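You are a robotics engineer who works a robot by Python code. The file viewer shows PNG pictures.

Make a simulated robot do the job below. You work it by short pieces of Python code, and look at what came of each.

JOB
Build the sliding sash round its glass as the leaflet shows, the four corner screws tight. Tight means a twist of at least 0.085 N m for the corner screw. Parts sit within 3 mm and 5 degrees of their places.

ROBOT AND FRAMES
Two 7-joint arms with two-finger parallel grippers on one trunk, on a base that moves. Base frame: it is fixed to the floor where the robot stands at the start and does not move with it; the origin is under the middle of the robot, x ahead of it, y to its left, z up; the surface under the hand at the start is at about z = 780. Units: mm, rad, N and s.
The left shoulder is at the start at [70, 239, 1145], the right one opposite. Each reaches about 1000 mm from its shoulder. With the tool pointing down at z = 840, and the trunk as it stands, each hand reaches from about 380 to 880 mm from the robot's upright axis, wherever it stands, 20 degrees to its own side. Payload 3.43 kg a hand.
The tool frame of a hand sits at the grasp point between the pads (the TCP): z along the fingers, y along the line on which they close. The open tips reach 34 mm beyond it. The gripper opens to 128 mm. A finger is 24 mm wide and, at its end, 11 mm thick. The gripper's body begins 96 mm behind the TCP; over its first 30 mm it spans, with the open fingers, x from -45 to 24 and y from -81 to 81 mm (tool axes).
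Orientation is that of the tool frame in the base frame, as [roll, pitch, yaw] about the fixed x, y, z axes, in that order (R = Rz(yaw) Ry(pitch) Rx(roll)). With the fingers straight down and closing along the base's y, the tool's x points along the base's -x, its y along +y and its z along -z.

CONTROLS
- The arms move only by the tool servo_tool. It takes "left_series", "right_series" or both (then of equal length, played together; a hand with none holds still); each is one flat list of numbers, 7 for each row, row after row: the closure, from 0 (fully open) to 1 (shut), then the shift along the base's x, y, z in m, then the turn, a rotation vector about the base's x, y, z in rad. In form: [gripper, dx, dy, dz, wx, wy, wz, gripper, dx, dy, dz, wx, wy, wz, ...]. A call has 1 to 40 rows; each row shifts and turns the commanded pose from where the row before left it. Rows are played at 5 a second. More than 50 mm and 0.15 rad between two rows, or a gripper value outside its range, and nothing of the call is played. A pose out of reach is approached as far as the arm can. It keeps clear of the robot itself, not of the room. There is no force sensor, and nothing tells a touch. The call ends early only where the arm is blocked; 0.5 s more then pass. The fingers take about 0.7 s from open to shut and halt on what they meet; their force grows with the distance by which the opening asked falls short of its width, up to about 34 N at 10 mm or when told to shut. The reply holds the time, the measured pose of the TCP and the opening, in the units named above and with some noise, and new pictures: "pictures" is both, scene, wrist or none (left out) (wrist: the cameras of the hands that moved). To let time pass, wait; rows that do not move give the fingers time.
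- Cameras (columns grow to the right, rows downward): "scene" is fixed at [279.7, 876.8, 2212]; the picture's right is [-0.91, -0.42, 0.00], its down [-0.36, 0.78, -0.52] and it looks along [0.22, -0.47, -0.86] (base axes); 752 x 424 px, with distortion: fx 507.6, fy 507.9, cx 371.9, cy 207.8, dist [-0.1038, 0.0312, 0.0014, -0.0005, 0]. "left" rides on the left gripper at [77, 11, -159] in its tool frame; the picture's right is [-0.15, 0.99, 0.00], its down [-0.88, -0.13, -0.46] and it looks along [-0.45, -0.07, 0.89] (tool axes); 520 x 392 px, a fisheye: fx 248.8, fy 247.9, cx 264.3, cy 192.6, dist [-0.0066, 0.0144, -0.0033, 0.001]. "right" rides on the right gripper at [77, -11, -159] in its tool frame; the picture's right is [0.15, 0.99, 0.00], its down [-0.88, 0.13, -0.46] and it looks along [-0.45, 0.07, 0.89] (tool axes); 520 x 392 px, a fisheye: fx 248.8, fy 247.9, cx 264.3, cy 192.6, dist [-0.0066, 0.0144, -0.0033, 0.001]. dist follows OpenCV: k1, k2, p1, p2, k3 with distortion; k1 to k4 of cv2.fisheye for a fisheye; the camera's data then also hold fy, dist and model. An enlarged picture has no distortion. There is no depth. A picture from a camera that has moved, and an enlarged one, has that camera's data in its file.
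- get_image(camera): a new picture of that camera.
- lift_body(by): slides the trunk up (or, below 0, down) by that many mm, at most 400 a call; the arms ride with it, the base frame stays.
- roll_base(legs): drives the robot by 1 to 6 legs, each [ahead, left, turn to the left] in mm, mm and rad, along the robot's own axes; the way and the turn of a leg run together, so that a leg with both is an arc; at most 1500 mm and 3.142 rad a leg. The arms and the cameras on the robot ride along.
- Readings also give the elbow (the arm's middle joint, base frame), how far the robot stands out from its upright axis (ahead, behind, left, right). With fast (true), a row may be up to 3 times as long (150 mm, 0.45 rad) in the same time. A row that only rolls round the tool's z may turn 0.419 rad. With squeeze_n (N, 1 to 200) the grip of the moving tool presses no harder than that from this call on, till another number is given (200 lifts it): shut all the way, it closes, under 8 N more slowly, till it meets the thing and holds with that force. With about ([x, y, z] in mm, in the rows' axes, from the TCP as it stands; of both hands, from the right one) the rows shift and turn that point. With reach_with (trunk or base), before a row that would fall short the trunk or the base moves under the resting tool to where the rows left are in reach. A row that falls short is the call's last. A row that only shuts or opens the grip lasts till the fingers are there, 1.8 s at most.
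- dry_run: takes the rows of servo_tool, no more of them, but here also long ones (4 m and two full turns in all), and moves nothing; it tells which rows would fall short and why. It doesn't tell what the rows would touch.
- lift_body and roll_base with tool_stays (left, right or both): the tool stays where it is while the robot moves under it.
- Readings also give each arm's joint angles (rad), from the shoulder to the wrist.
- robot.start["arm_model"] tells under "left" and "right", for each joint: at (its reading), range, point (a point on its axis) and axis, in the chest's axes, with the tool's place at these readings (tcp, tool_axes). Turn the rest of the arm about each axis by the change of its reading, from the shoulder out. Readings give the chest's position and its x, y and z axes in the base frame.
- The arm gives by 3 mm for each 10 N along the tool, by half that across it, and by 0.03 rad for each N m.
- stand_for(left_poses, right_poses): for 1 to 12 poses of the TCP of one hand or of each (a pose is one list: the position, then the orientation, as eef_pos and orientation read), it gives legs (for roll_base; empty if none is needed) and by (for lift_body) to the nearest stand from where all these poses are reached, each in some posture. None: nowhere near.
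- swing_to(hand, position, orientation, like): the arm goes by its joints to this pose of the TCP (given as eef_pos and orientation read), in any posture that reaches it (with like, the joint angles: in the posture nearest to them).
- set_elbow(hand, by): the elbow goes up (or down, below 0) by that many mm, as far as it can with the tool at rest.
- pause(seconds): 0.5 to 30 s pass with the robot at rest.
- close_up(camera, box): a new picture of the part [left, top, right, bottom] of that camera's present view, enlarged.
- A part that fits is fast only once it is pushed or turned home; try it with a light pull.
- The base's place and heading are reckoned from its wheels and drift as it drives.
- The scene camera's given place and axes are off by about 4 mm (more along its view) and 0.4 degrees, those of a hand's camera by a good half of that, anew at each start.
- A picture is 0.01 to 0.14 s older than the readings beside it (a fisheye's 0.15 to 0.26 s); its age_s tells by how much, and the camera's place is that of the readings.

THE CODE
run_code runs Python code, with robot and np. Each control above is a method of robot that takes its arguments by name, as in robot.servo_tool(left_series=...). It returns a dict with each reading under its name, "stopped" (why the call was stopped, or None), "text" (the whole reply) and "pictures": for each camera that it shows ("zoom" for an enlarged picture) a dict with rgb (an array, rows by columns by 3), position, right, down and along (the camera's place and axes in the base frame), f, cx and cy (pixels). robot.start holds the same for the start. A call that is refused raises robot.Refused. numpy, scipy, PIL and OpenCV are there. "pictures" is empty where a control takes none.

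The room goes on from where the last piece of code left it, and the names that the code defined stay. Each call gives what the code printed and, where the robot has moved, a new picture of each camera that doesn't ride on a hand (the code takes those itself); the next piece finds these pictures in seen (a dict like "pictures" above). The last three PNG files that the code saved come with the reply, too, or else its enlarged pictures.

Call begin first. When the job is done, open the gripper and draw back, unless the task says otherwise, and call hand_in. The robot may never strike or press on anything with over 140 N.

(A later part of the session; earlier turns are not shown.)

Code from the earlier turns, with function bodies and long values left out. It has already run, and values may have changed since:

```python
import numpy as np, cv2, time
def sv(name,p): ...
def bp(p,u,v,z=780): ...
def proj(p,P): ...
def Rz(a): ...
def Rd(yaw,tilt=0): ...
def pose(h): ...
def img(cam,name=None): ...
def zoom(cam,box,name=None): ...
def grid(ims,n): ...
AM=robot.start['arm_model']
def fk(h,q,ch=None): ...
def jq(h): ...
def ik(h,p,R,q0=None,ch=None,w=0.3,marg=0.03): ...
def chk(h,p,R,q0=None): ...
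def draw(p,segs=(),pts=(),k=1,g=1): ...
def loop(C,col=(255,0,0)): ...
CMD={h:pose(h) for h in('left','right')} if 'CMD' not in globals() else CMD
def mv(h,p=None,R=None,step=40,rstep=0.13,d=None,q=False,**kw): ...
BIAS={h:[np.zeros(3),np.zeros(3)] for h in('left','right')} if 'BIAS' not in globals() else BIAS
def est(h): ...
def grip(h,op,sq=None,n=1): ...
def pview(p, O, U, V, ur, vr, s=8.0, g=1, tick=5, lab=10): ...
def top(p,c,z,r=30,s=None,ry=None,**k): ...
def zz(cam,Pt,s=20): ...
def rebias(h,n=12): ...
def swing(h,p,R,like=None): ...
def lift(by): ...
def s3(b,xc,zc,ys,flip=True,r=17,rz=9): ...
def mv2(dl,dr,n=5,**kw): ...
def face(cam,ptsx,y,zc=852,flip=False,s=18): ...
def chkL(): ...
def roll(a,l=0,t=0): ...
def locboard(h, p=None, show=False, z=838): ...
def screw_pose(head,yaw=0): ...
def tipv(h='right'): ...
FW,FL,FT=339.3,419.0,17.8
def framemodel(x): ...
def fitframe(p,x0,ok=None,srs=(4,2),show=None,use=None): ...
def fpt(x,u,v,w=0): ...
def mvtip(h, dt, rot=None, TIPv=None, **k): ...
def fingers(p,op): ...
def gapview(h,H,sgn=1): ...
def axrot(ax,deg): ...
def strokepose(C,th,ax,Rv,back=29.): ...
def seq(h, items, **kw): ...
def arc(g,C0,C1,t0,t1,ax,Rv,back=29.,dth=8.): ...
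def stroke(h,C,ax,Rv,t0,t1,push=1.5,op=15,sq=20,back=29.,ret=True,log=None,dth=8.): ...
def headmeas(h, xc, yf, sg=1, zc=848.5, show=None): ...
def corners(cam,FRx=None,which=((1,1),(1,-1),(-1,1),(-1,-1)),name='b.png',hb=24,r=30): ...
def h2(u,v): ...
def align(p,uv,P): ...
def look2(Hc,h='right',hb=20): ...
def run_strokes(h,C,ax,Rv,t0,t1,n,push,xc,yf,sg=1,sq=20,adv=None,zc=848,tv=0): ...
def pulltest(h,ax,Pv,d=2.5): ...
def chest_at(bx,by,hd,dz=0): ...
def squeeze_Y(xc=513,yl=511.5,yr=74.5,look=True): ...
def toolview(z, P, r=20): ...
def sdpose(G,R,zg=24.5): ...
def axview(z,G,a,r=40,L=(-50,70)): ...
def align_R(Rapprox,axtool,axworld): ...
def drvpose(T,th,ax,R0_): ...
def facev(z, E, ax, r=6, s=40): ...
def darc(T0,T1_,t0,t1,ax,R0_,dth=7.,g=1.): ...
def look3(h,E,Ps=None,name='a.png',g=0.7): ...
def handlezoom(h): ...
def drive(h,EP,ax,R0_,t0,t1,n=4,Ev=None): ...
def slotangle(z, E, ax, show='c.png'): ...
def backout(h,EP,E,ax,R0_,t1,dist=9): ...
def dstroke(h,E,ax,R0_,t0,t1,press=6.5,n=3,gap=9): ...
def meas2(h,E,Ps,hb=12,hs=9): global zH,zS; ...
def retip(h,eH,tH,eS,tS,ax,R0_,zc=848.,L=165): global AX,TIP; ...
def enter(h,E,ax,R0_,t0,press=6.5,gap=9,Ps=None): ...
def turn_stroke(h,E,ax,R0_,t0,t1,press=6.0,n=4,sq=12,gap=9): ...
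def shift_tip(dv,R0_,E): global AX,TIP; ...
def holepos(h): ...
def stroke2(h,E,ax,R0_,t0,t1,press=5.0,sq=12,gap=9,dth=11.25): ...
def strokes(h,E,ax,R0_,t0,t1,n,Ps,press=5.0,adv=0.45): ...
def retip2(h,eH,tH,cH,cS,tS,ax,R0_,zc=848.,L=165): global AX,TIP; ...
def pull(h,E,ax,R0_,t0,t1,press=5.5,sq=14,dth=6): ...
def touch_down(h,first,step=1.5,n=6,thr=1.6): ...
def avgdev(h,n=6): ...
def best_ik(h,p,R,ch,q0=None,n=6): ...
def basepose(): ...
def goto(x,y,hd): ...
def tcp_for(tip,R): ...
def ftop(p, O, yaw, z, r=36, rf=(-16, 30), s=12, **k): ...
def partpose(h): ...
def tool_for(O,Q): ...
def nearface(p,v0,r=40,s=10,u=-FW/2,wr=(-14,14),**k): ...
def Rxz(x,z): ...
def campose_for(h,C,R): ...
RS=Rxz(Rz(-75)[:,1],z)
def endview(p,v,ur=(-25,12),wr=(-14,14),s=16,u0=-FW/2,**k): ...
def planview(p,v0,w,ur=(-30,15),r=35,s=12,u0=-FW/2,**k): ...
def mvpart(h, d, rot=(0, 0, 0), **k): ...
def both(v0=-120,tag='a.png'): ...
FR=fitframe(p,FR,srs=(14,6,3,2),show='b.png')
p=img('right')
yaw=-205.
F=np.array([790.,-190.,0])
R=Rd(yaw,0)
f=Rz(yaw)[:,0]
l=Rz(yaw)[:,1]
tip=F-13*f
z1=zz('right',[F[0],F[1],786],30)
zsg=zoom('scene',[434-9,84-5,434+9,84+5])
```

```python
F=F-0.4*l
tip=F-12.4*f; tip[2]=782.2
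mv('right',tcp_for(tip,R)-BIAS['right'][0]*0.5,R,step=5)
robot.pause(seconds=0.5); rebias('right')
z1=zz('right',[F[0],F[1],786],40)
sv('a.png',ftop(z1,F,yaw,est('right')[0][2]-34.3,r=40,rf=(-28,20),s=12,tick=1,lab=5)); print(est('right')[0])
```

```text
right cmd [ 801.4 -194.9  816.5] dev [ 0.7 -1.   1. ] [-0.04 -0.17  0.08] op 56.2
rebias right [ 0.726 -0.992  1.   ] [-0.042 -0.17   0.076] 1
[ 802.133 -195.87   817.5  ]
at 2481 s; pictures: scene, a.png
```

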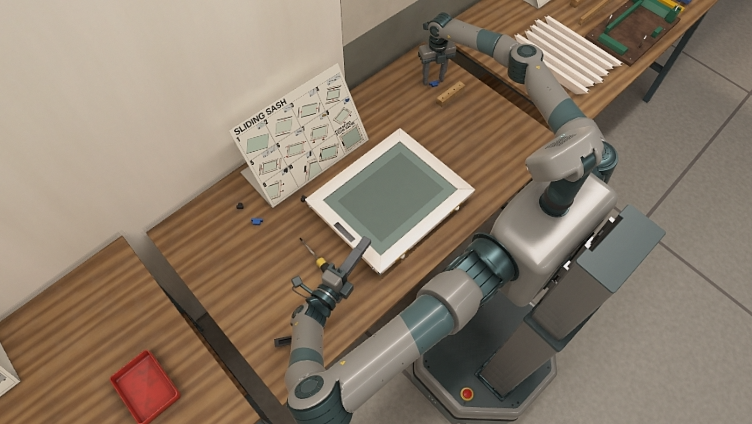

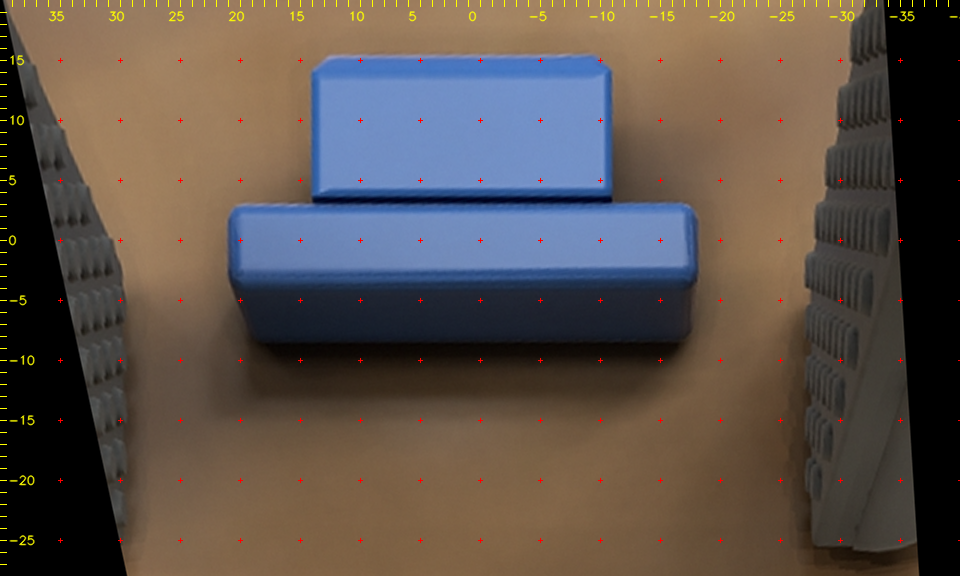

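```python
mv('right',d=0.6*f+[0,0,-1.3])
grip('right',0,sq=20); robot.pause(seconds=0.5)
P,R=est('right'); print(P)
O=F-0.4*f+0.9*l; O[2]=785
PT=(R.T@(O-P),R.T@Rz(yaw)); print(PT[0])
mv('right',d=[0,0,25],step=8); robot.pause(seconds=0.5)
O,Qp=partpose('right')
z1=zz('right',O,36); sv('a.png',grid([z1,ftop(z1,O,yaw,O[2]+6,r=30,rf=(-20,20),s=13,tick=1,lab=5)],2))
```

```text
right cmd [ 801.6 -195.6  816.2] dev [ 0.4  0.4 -1.2] [ 0.  0. -0.] op 56.2
right opening 36.9
[ 801.906 -195.048  815.518]
[-12.519   0.915  30.521]
right cmd [ 801.6 -195.6  841.2] dev [ 0.4  1.  -2.2] [-0.12  0.44 -0.46] op 36.9
at 2486 s; pictures: scene, a.png
```

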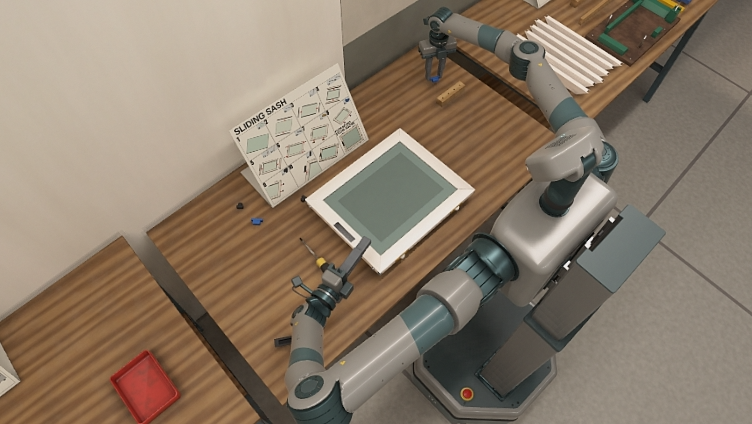

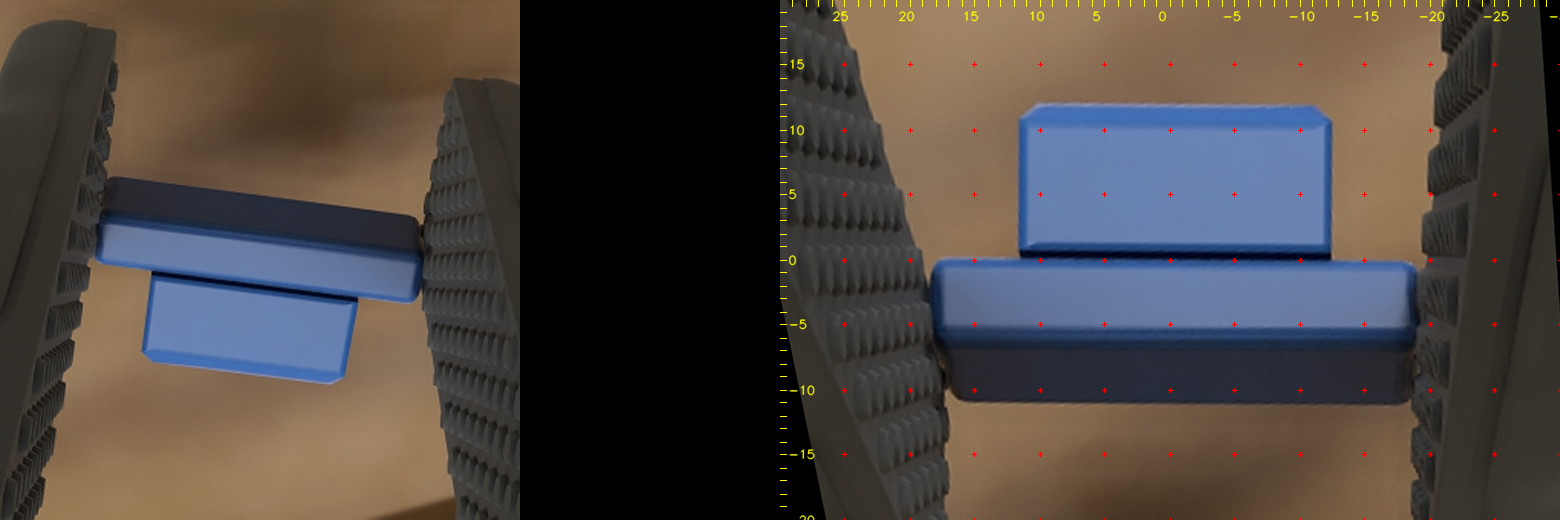

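```python
mv('right',d=[0,0,70]); mv('right',[640,-60,930],Rd(-180,0))
robot.pause(seconds=0.5)
pr=img('right'); pl=img('left'); S0=img('scene')
sv('a.png',draw(pr,loop(framemodel(FR)[0]),k=2)); sv('b.png',draw(pl,loop(framemodel(FR)[0]),k=2))
for uv in [(274,208),(369,139)]: print(bp(S0,*uv,779).round())
for uv in [(229,133),(337,63)]: print([bp(S0,*uv,z).round().tolist() for z in (1000,1030,1060,1090)])
```

```text
right cmd [ 801.6 -195.6  911.2] dev [ 0.6  0.2 -0.9] [-0.12  0.44 -0.46] op 36.9
right cmd [640. -60. 930.] dev [ 0.5  2.  -2.1] [-0.21  0.17 -0.34] op 36.9
[786. 560. 779.]
[780. 133. 779.]
[[967.0, 551.0, 1000.0], [942.0, 560.0, 1030.0], [916.0, 569.0, 1060.0], [891.0, 578.0, 1090.0]]
[[967.0, 106.0, 1000.0], [941.0, 126.0, 1030.0], [916.0, 147.0, 1060.0], [890.0, 167.0, 1090.0]]
at 2489 s; pictures: scene, a.png, b.png
```

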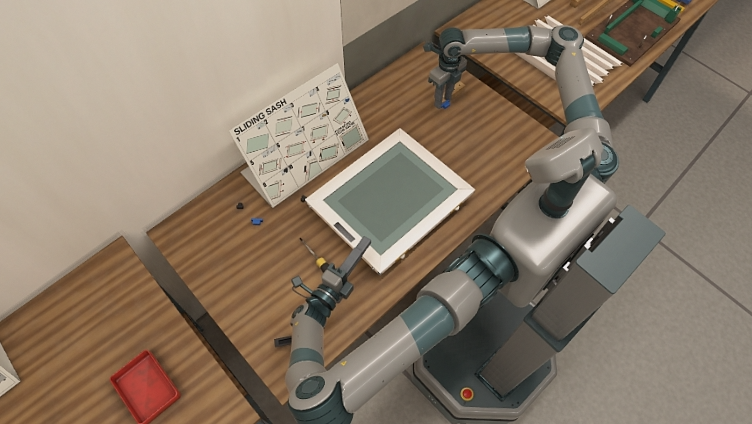

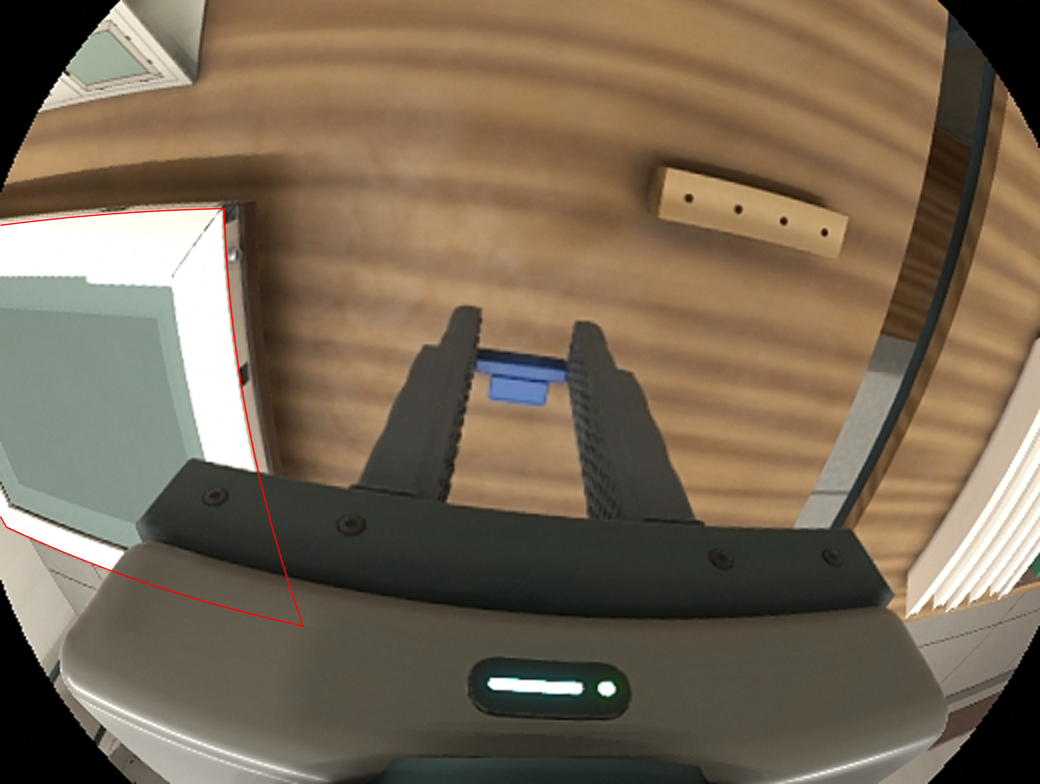

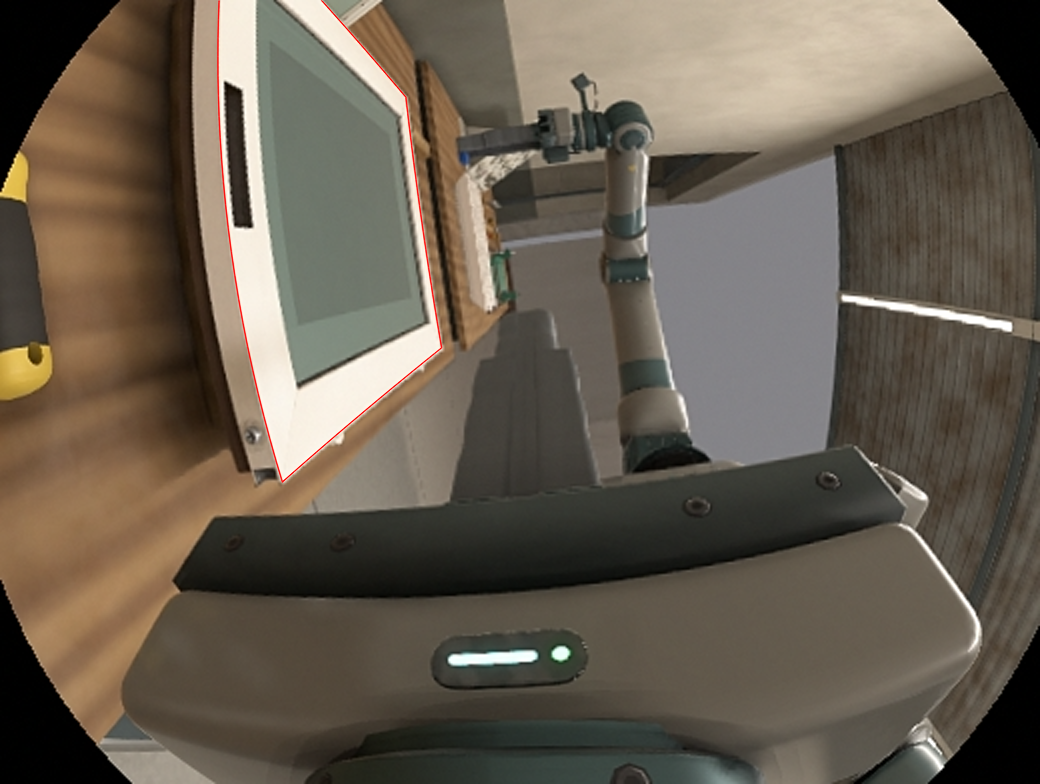

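```python
Qg=Rz(FR[2]+180)
p1,R1=tool_for(fpt(FR,FW/2+34,-120,60),Qg); chk('right',p1,R1)
mv('right',p1,R1)
p1,R1=tool_for(fpt(FR,FW/2+30,-120,0.5),Qg); mv('right',p1,R1,step=15)
robot.pause(seconds=0.5); rebias('right')
p=img('right'); sv('a.png',draw(p,loop(framemodel(FR)[0]),k=2))
def farplan(p,v0,w,ur=(-30,12),r=30,s=14,**k):
    Q=Rz(FR[2]); return pview(p,fpt(FR,FW/2,0,w),Q[:,1],-Q[:,0],(v0-r,v0+r),ur,s,**k)
z1=zz('right',fpt(FR,FW/2+10,-120,0),40); sv('b.png',farplan(z1,-120,6.5,ur=(-40,10),r=35,s=12,tick=1,lab=5))
```

```text
[ 1.636  0.207 -1.61   1.196 -1.502  1.573  0.972] err 0.0 elbow [ 513.  -70. 1172.] wrist [ 725.  194. 1174.]
right cmd [725.  192.8 938.3] dev [ 0.2  1.2 -1.5] [-0.36  0.17 -0.19] op 36.9
right cmd [721.  192.8 878.8] dev [ 0.9  0.1 -0.9] [-0.25  0.17 -0.19] op 36.9
rebias right [ 0.511  0.916 -1.2  ] [-0.172  0.173 -0.344] 7
at 2494 s; pictures: scene, a.png, b.png
```

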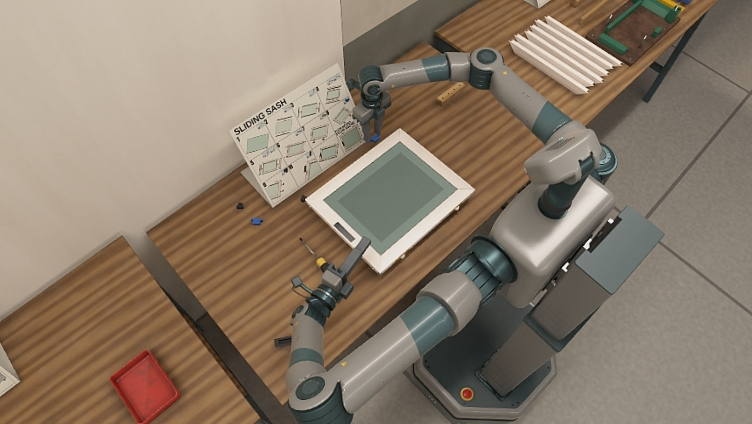

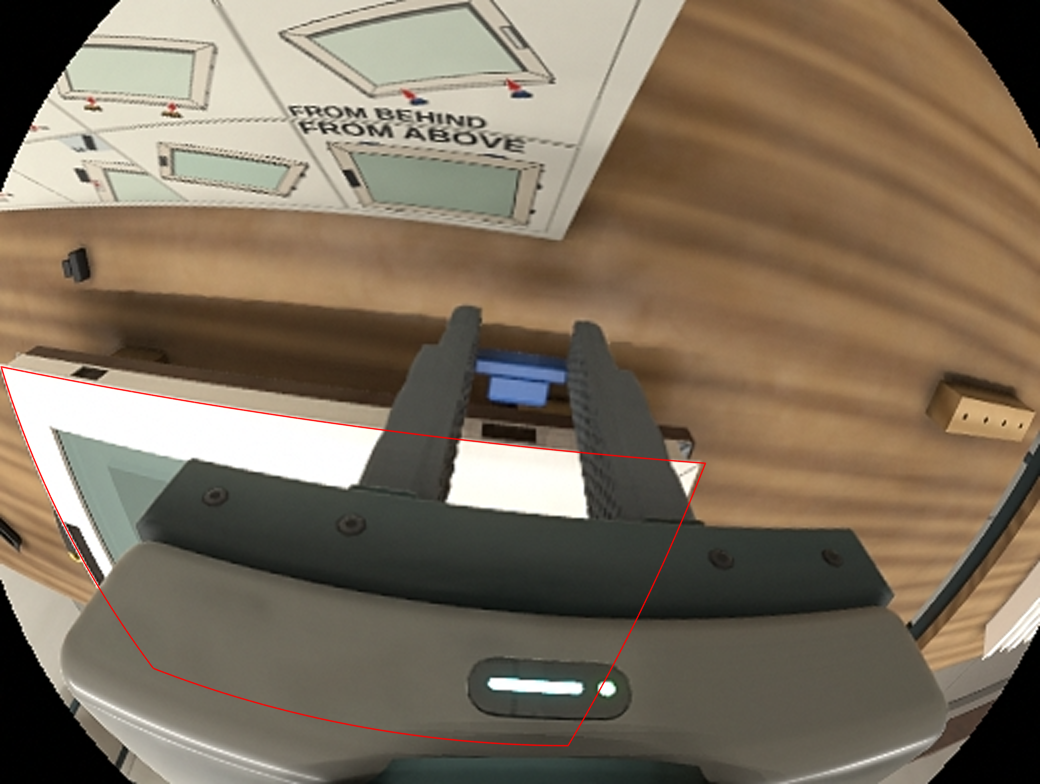

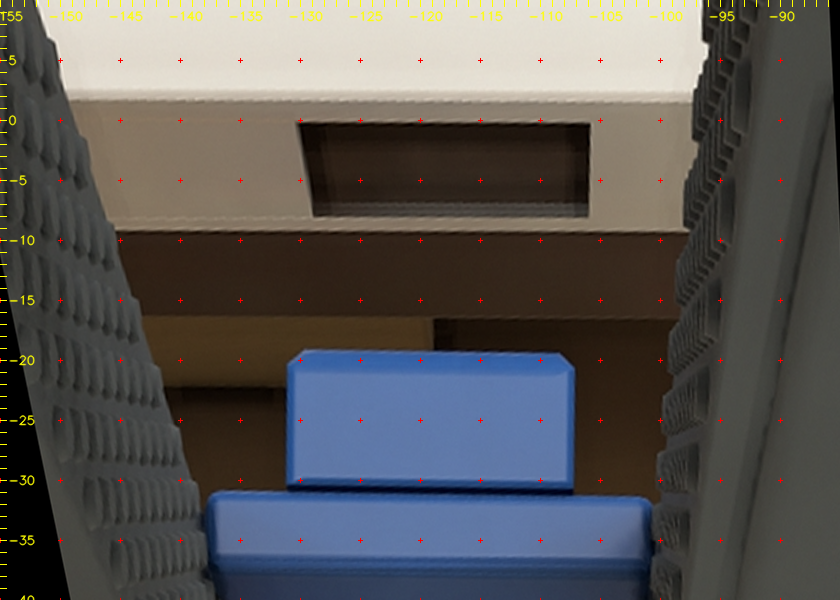

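```python
mvpart('right',[-13,1.0,0.8],(0,0,0.6),step=4)
def two(h,v0,tag='a.png'):
    global S0
    robot.pause(seconds=0.5)
    z1=zz(h,fpt(FR,FW/2+6,v0,0),30)
    S0=img('scene'); u,v=proj(S0,fpt(FR,FW/2+8,v0,6)+SOFF)[0]; z2=zoom('scene',[round(u-16),round(v-9),round(u+16),round(v+9)])
    z2=dict(z2); z2['position']=z2['position']-SOFF
    sv(tag,grid([farplan(z1,v0,FT/2,ur=(-26,10),r=24,s=16,tick=1,lab=5),farplan(z2,v0,FT/2,ur=(-26,10),r=24,s=16,tick=1,lab=5)],2))
    P=fpt(FR,FW/2,v0,FT/2); Q=Rz(FR[2])
    for z in(z1,z2):
        d=Q.T@(z['position']-P); print('slope u,v per z',(d[:2]/d[2]).round(3))
    return z1,z2
S0=img('scene')
SOFF=np.array([12.,-15,0])
z1,z2=two('right',-118); sv('b.png',z2)
```

```text
right cmd [708.4 194.5 878.4] dev [-0.1 -1.7  0.7] [-0.25  0.05  0.07] op 36.9
slope u,v per z [0.607 0.067]
slope u,v per z [-0.543  0.558]
at 2495 s; pictures: scene, a.png, b.png
```

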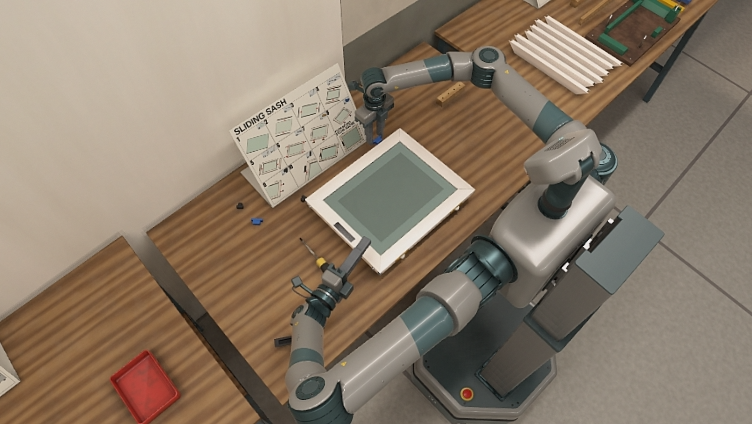

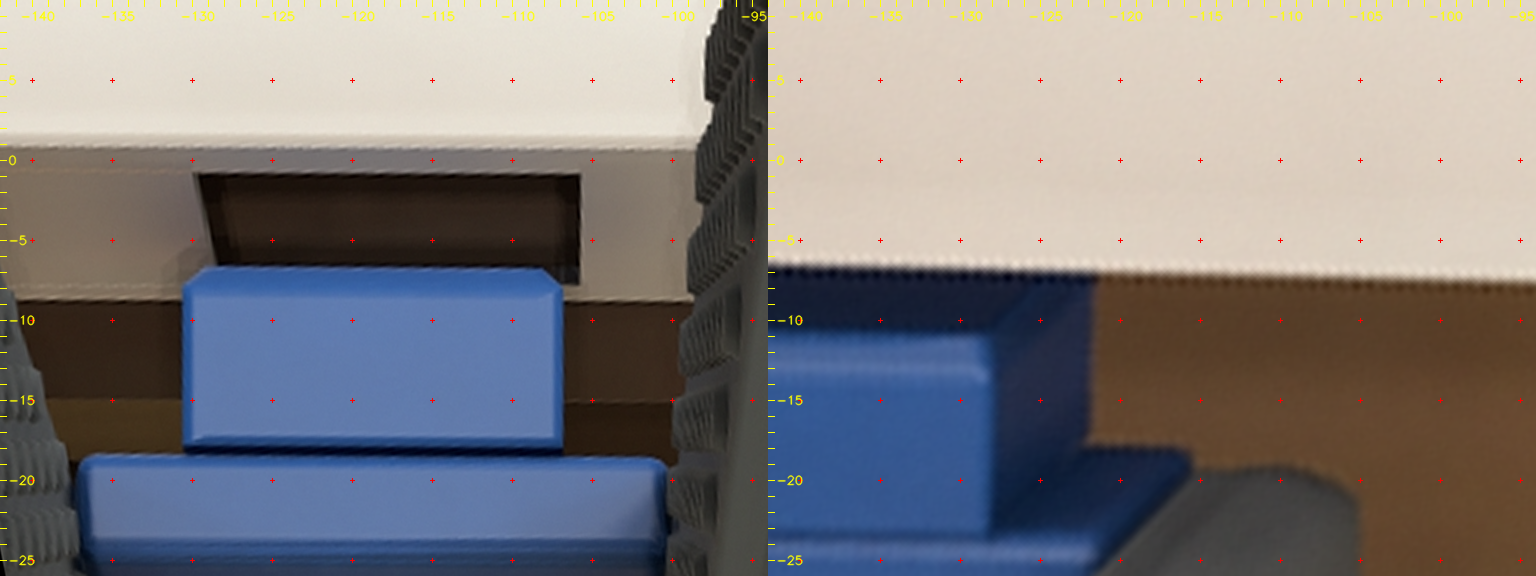

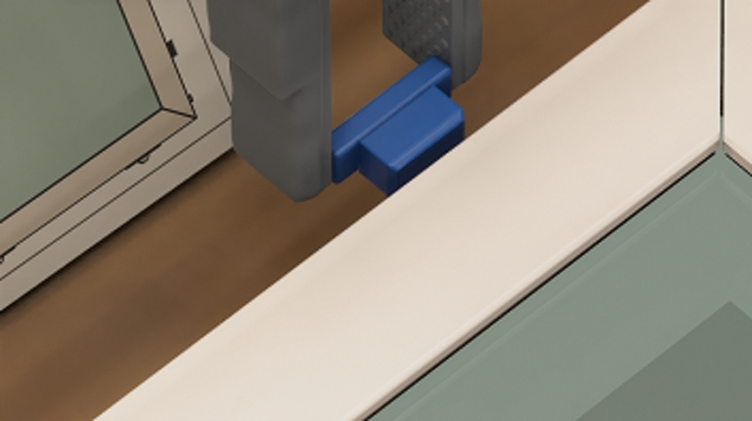

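```python
mvpart('right',[-3,0.8,-0.4],(0,0,0.3),step=2)
for i in range(3): mvpart('right',[-2.5,0,0],step=1.3)
z1,z2=two('right',-118)
```

```text
right cmd [705.4 195.3 878. ] dev [ 0.5 -1.2  0.7] [-0.25  0.05 -0.23] op 36.9
right cmd [702.9 195.3 878. ] dev [ 1.  -1.6  0.2] [-0.19 -0.01  0.11] op 36.9
right cmd [700.4 195.2 878. ] dev [-0.1 -0.3 -0.2] [-0.31 -0.01  0.23] op 36.9
right cmd [697.9 195.1 878. ] dev [ 0.2 -2.3 -1.1] [-0.19 -0.01  0.22] op 36.9
slope u,v per z [0.553 0.073]
slope u,v per z [-0.543  0.558]
at 2499 s; pictures: scene, a.png
```

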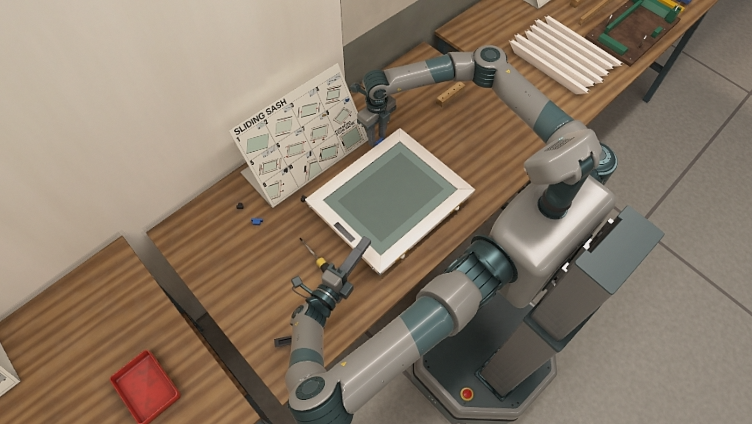

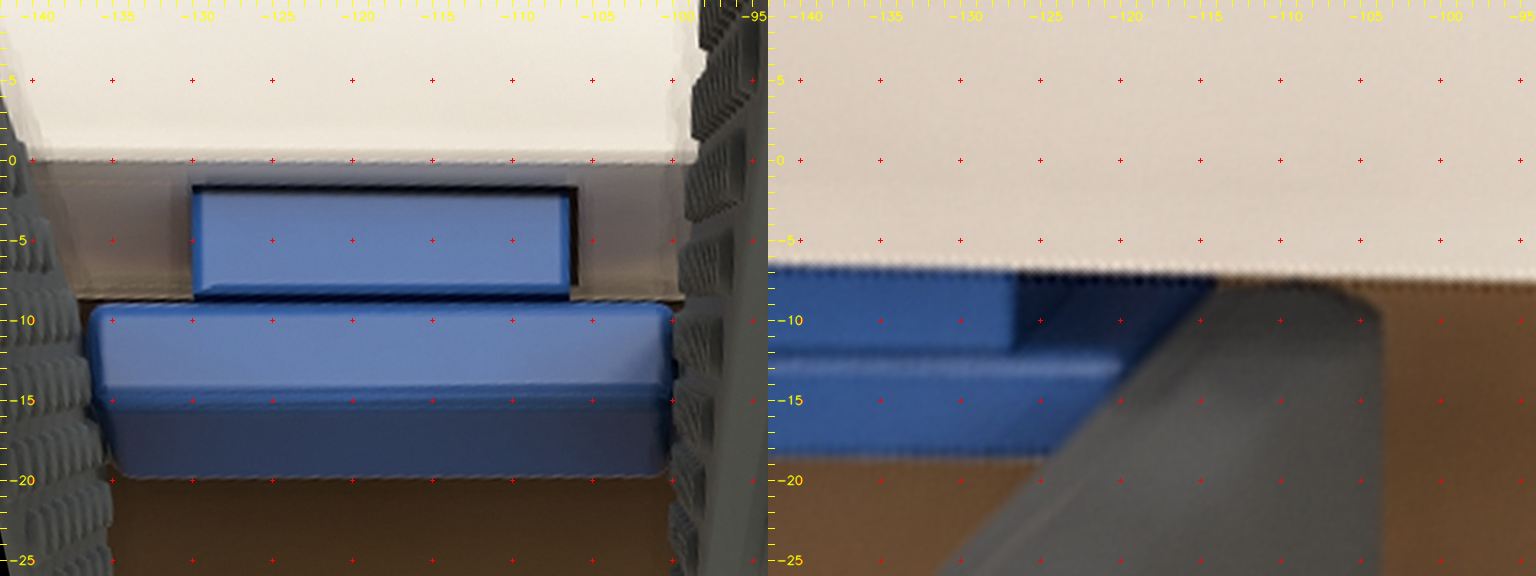

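```python
mvpart('right',[-6.5,0.1,0],step=1.3)
z1,z2=two('right',-118,'a.png')
for i in range(3): mvpart('right',[-1.1,0,0],step=1)
z1,z2=two('right',-118,'b.png')
```

```text
right cmd [691.4 195.1 878. ] dev [ 0.7 -1.2  0.8] [-0.31 -0.01  0.23] op 36.9
slope u,v per z [0.514 0.078]
slope u,v per z [-0.543  0.558]
right cmd [690.3 195.1 878. ] dev [ 1.5 -1.2  0.8] [-0.3  -0.13  0.11] op 36.9
right cmd [689.2 195.1 878. ] dev [ 2.5 -1.3  0.7] [-0.24 -0.35 -0.12] op 36.9
right cmd [688.1 195.  878. ] dev [ 3.5 -1.2  0.7] [-0.29 -0.47 -0.12] op 36.9
slope u,v per z [0.504 0.074]
slope u,v per z [-0.543  0.558]
at 2503 s; pictures: scene, a.png, b.png
```

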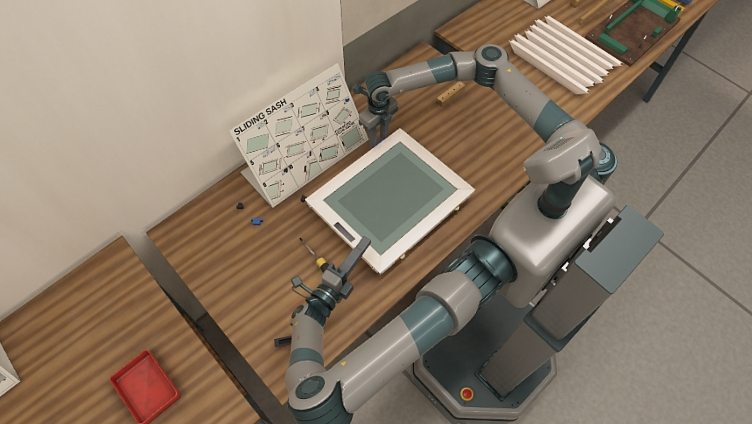

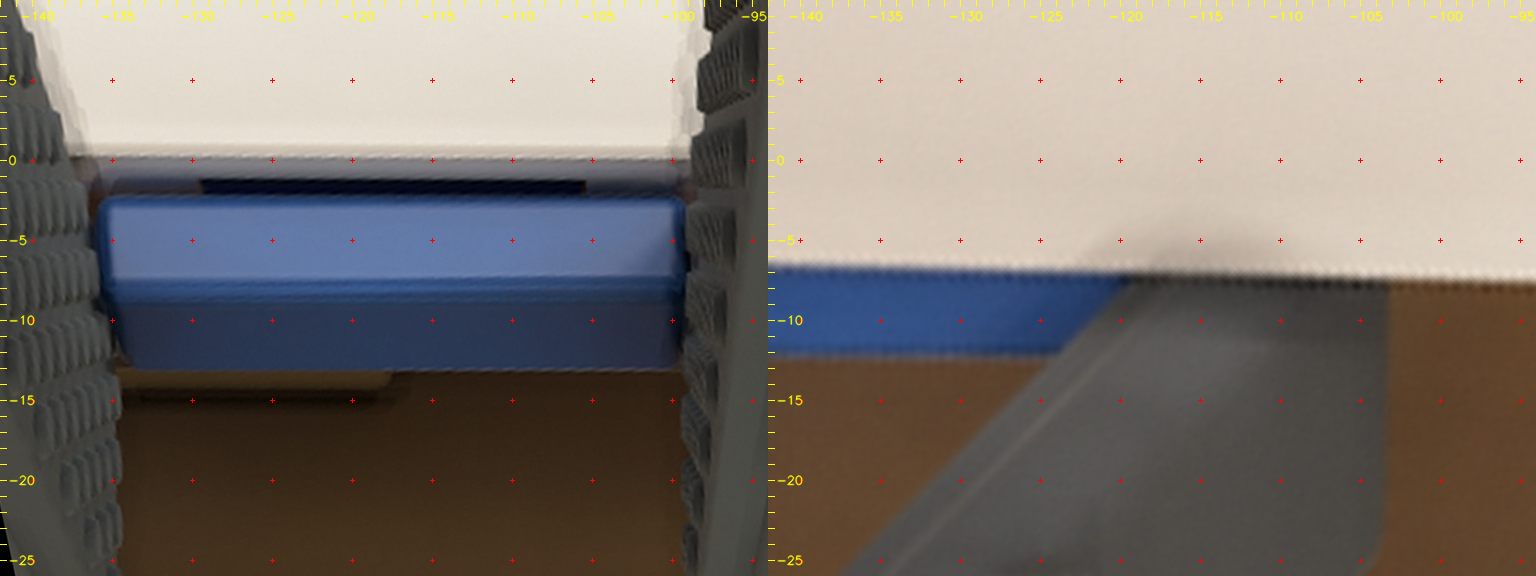

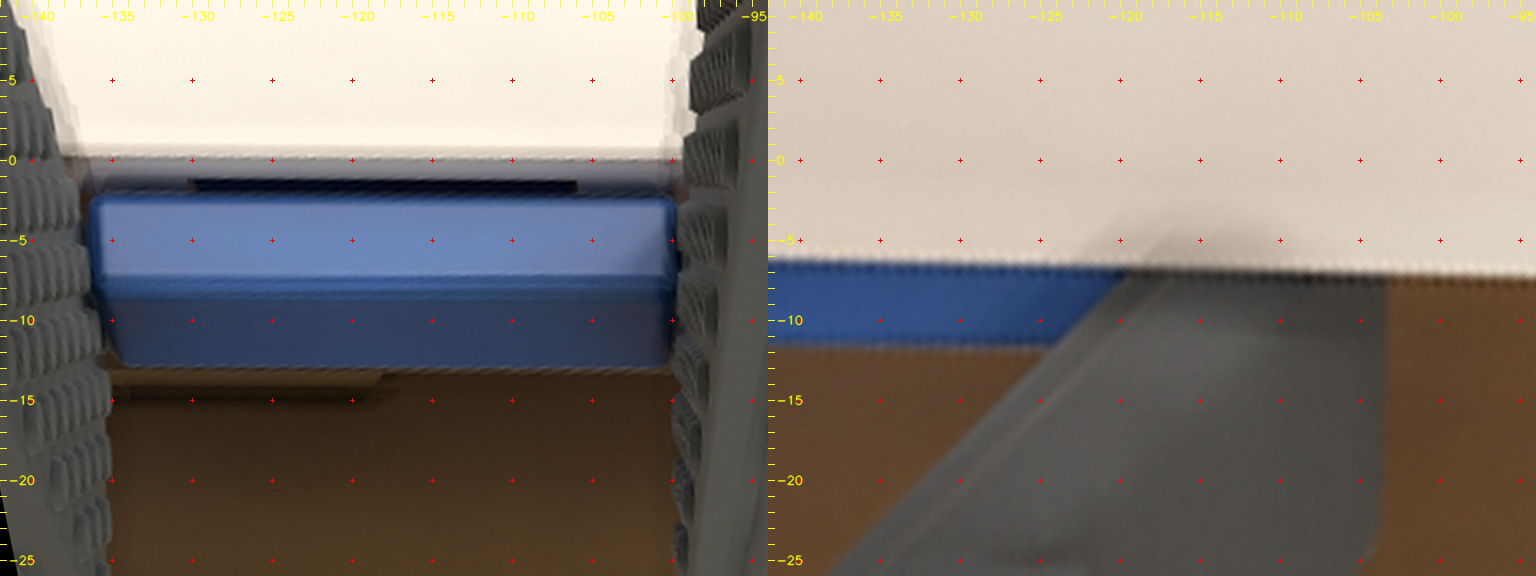

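```python
mvpart('right',[3.3,0,0],step=1.5)
for i in range(3): mvpart('right',[1.1,0,0],step=1)
z1,z2=two('right',-118,'b.png')
```

```text
right cmd [691.4 195.1 878. ] dev [-1.1 -0.8  0.1] [-0.3  -0.24 -0.12] op 36.9
right cmd [692.5 195.1 878. ] dev [-2.1 -0.8  0.1] [-0.31 -0.01 -0.  ] op 36.9
right cmd [693.6 195.2 878. ] dev [-3.1 -0.8  0.1] [-0.37  0.22  0.11] op 36.9
right cmd [694.7 195.2 878. ] dev [-2.5 -1.5 -0.5] [-0.37  0.27  0.11] op 36.9
slope u,v per z [0.528 0.078]
slope u,v per z [-0.543  0.558]
at 2506 s; pictures: scene, b.png
```

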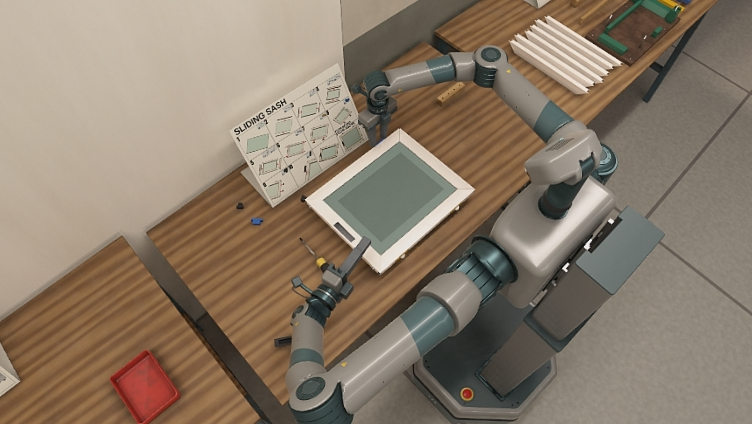

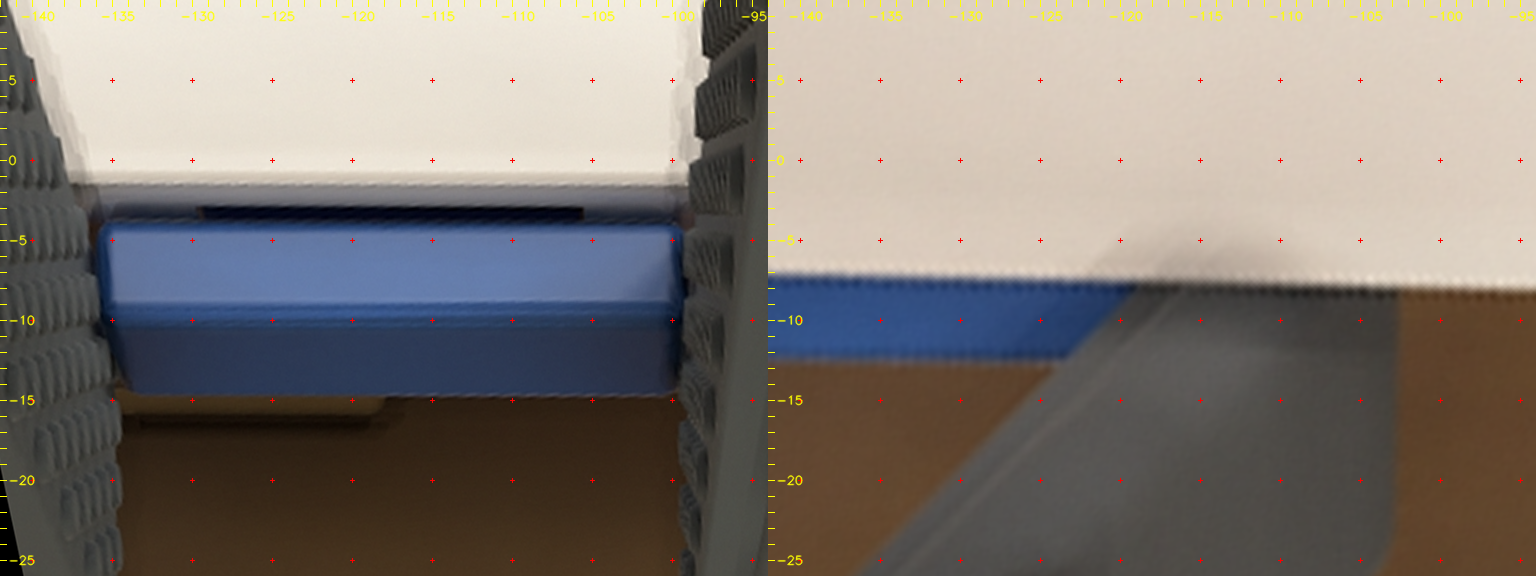

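```python
mvpart('right',[-2.8,0,0],step=1.5)
grip('right',50)
mvpart('right',[8,0,0]); mv('right',d=[0,0,90]); mv('right',[560,-60,1000],Rd(-180,0))
pT=np.array([560,760,1030.]); RT=Rd(130,0)
qT,e=ik('left',pT,RT,[1.7,1.0,-1.5,1.6,-1.5,1.7,-2.2]); print(qT.round(2),e)
q0=jq('left'); print(q0.round(2),np.array(AM['left']['range'])[6])
for t in np.linspace(0,1,6):
    a,B,pts=fk('left',q0+(qT-q0)*t); print(a.round(),pts[3].round(),pts[5].round(),B[:,2].round(2))
for y,P in((130,[780,650,815]),(181,[700,428,878])): print(ik('left',np.array(P,float),Rd(y,0),qT))
```

```text
right cmd [691.9 195.1 878. ] dev [ 0.3 -1.3 -0.3] [-0.25  0.05  0.11] op 36.9
right opening 49.9
right cmd [699.9 195.3 878. ] dev [0.4 0.4 0.4] [-0.31  0.1   0.05] op 49.9
right cmd [699.9 195.3 968. ] dev [-0.2  0.3 -1.3] [-0.31  0.05  0.05] op 49.9
right cmd [ 560.  -60. 1000.] dev [ 0.6  0.3 -0.3] [-0.21 -0.12  0.29] op 49.9
[ 1.78  1.25 -1.52  1.66 -1.48  1.82 -0.46] 0.0010111944597957824
[ 0.2   1.81 -0.94  2.21  0.39  0.96 -0.94] [-3.002  3.002]
[374. 546. 994.] [  91.  889. 1223.] [312. 774. 995.] [ 0.26 -0.96 -0.  ]
[359. 552. 992.] [  88.  894. 1176.] [ 360.  787. 1005.] [-0.   -1.   -0.05]
[366. 572. 964.] [ 113.  895. 1139.] [ 417.  792. 1032.] [-0.22 -0.93 -0.29]
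[410. 614. 938.] [ 157.  889. 1125.] [ 477.  788. 1082.] [-0.28 -0.74 -0.61]
[484. 680. 951.] [ 207.  879. 1139.] [ 529.  777. 1161.] [-0.19 -0.41 -0.89]
[ 560.  760. 1030.] [ 249.  863. 1182.] [ 560.  760. 1266.] [-0.  0. -1.]
(array([ 1.437,  0.637, -1.581,  0.868, -1.595,  1.434, -0.641]), 0.0011210086335404728)
(array([ 1.506,  0.572, -1.553,  1.471, -1.623,  1.55 ,  0.915]), 0.0008281104197460227)
at 2511 s; pictures: scene
```

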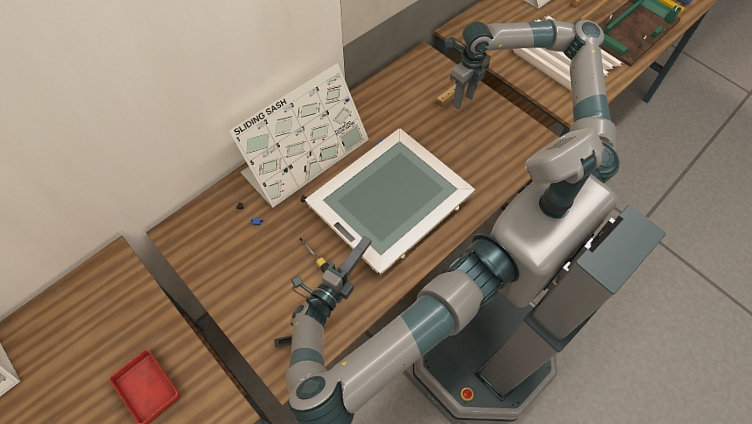

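```python
swing('left',pT,RT,like=qT.tolist()); CMD['left']=pose('left')
grip('left',56,sq=20)
mv('left',[720,690,930],RT)
robot.pause(seconds=0.5); rebias('left')
pl=img('left'); sv('a.png',draw(pl,loop(framemodel(FR)[0]),k=2)); sv('b.png',top(pl,[770,600],790,r=130,ry=160,s=3,tick=10,lab=20))
```

```text
left swing dev [0.54 0.67 0.1 ] [ 0.15  0.   -0.08] [ 1.651  1.258 -1.358  1.677 -1.517  1.855 -0.445]
left opening 56.8
left cmd [720. 690. 930.] dev [-0.9 -1.3  0.2] [-0.1   0.11 -0.02] op 56.8
rebias left [-0.366 -0.358  0.15 ] [-0.085  0.101 -0.01 ] 2
at 2519 s; pictures: scene, a.png, b.png
```

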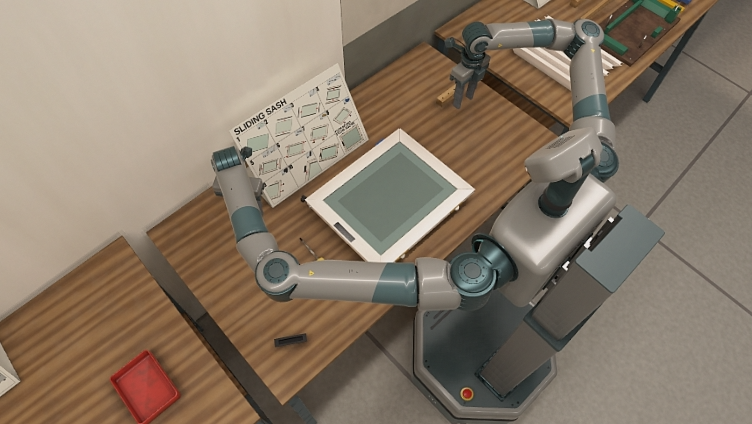

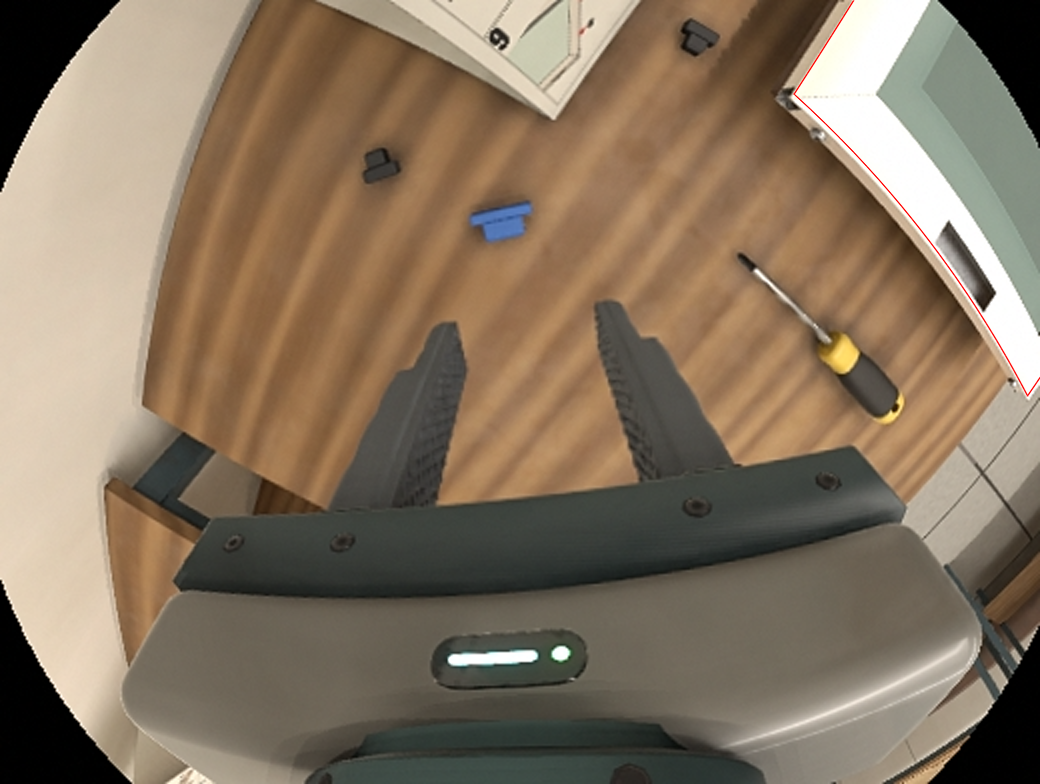

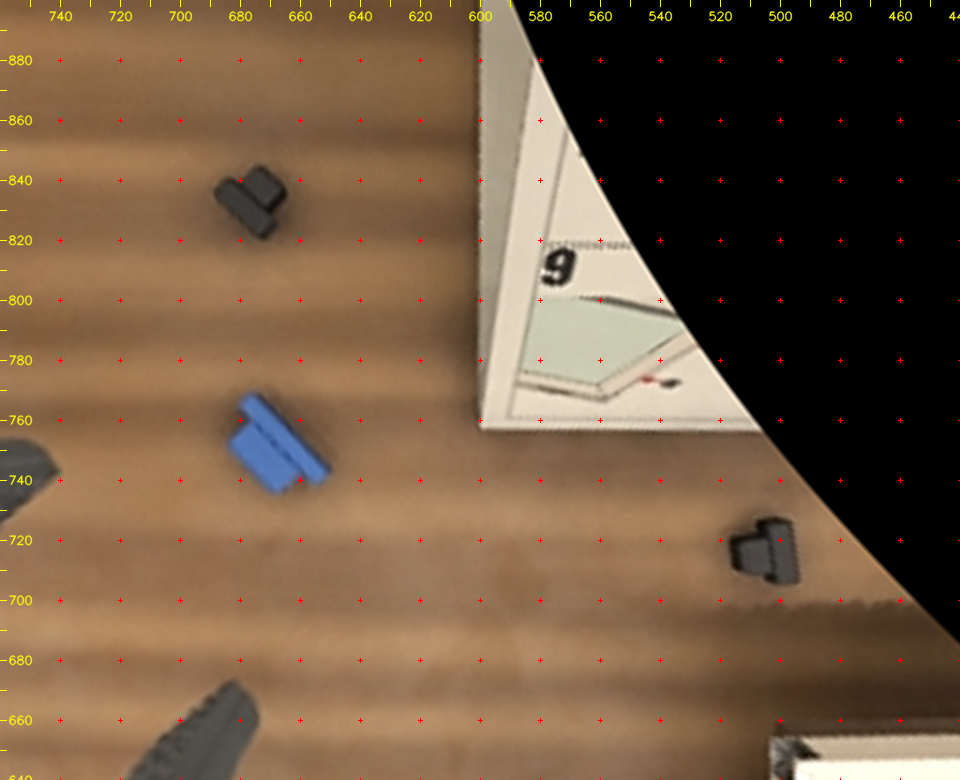

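```python
yaw=132.8; F=np.array([752.,667.5,0]); R=Rd(yaw,0); f=Rz(yaw)[:,0]; l=Rz(yaw)[:,1]
tip=F-13*f; tip[2]=802
mv('left',tcp_for(tip+[0,0,50],R),R,step=25); mv('left',tcp_for(tip,R),R,step=15)
robot.pause(seconds=0.5); rebias('left')
z1=zz('left',[F[0],F[1],786],30)
sv('a.png',ftop(z1,F,yaw,791,r=25,rf=(-18,20),s=16,tick=1,lab=5))
```

```text
left cmd [760.8 658.  886.3] dev [ 0.9 -1.3 -0.8] [0.15 0.09 0.16] op 56.8
left cmd [760.8 658.  836.3] dev [-0.4 -0.2 -0.9] [0.19 0.05 0.16] op 56.8
rebias left [ 0.289 -0.774 -0.85 ] [0.169 0.071 0.16 ] 2
at 2522 s; pictures: scene, a.png
```

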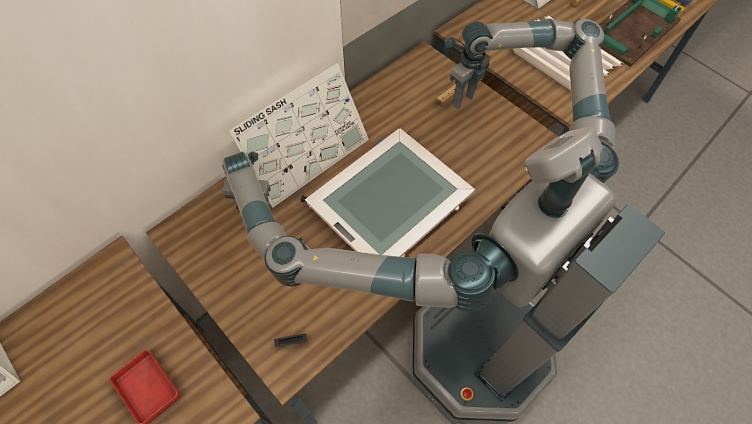

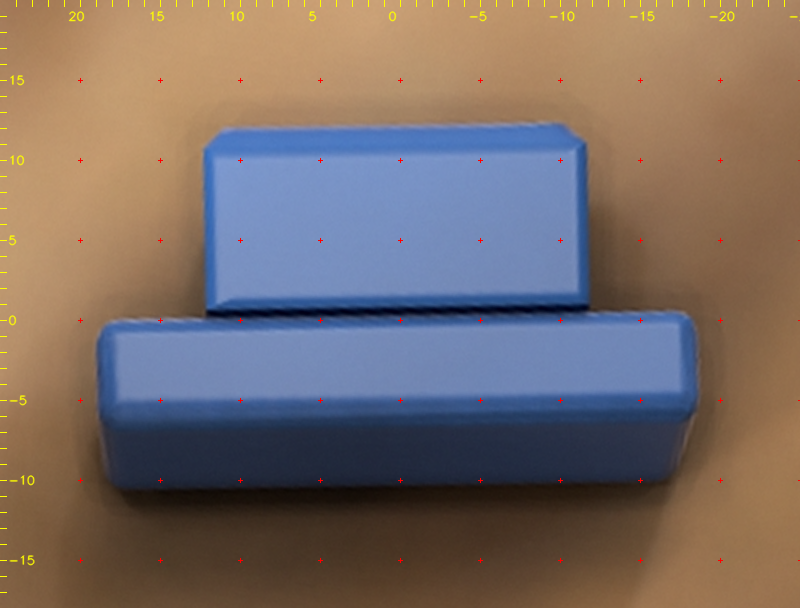

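```python
F=F+0.3*f+0.2*l; yaw=133.7; R=Rd(yaw,0); f=Rz(yaw)[:,0]; l=Rz(yaw)[:,1]
tip=F-12.6*f; tip[2]=781.8
mv('left',tcp_for(tip,R)-BIAS['left'][0]*0.5,R,step=5)
robot.pause(seconds=0.5); rebias('left')
z1=zz('left',[F[0],F[1],786],40)
sv('a.png',ftop(z1,F,yaw,est('left')[0][2]-34.3,r=40,rf=(-28,20),s=12,tick=1,lab=5)); print(est('left')[0])
```

```text
left cmd [760.4 658.5 816.1] dev [-0.8 -0.4  1. ] [-0.15 -0.09  0.  ] op 56.8
rebias left [-0.753 -0.437  1.   ] [-0.148 -0.094  0.004] 1
[759.602 658.038 817.1  ]
at 2524 s; pictures: scene, a.png
```

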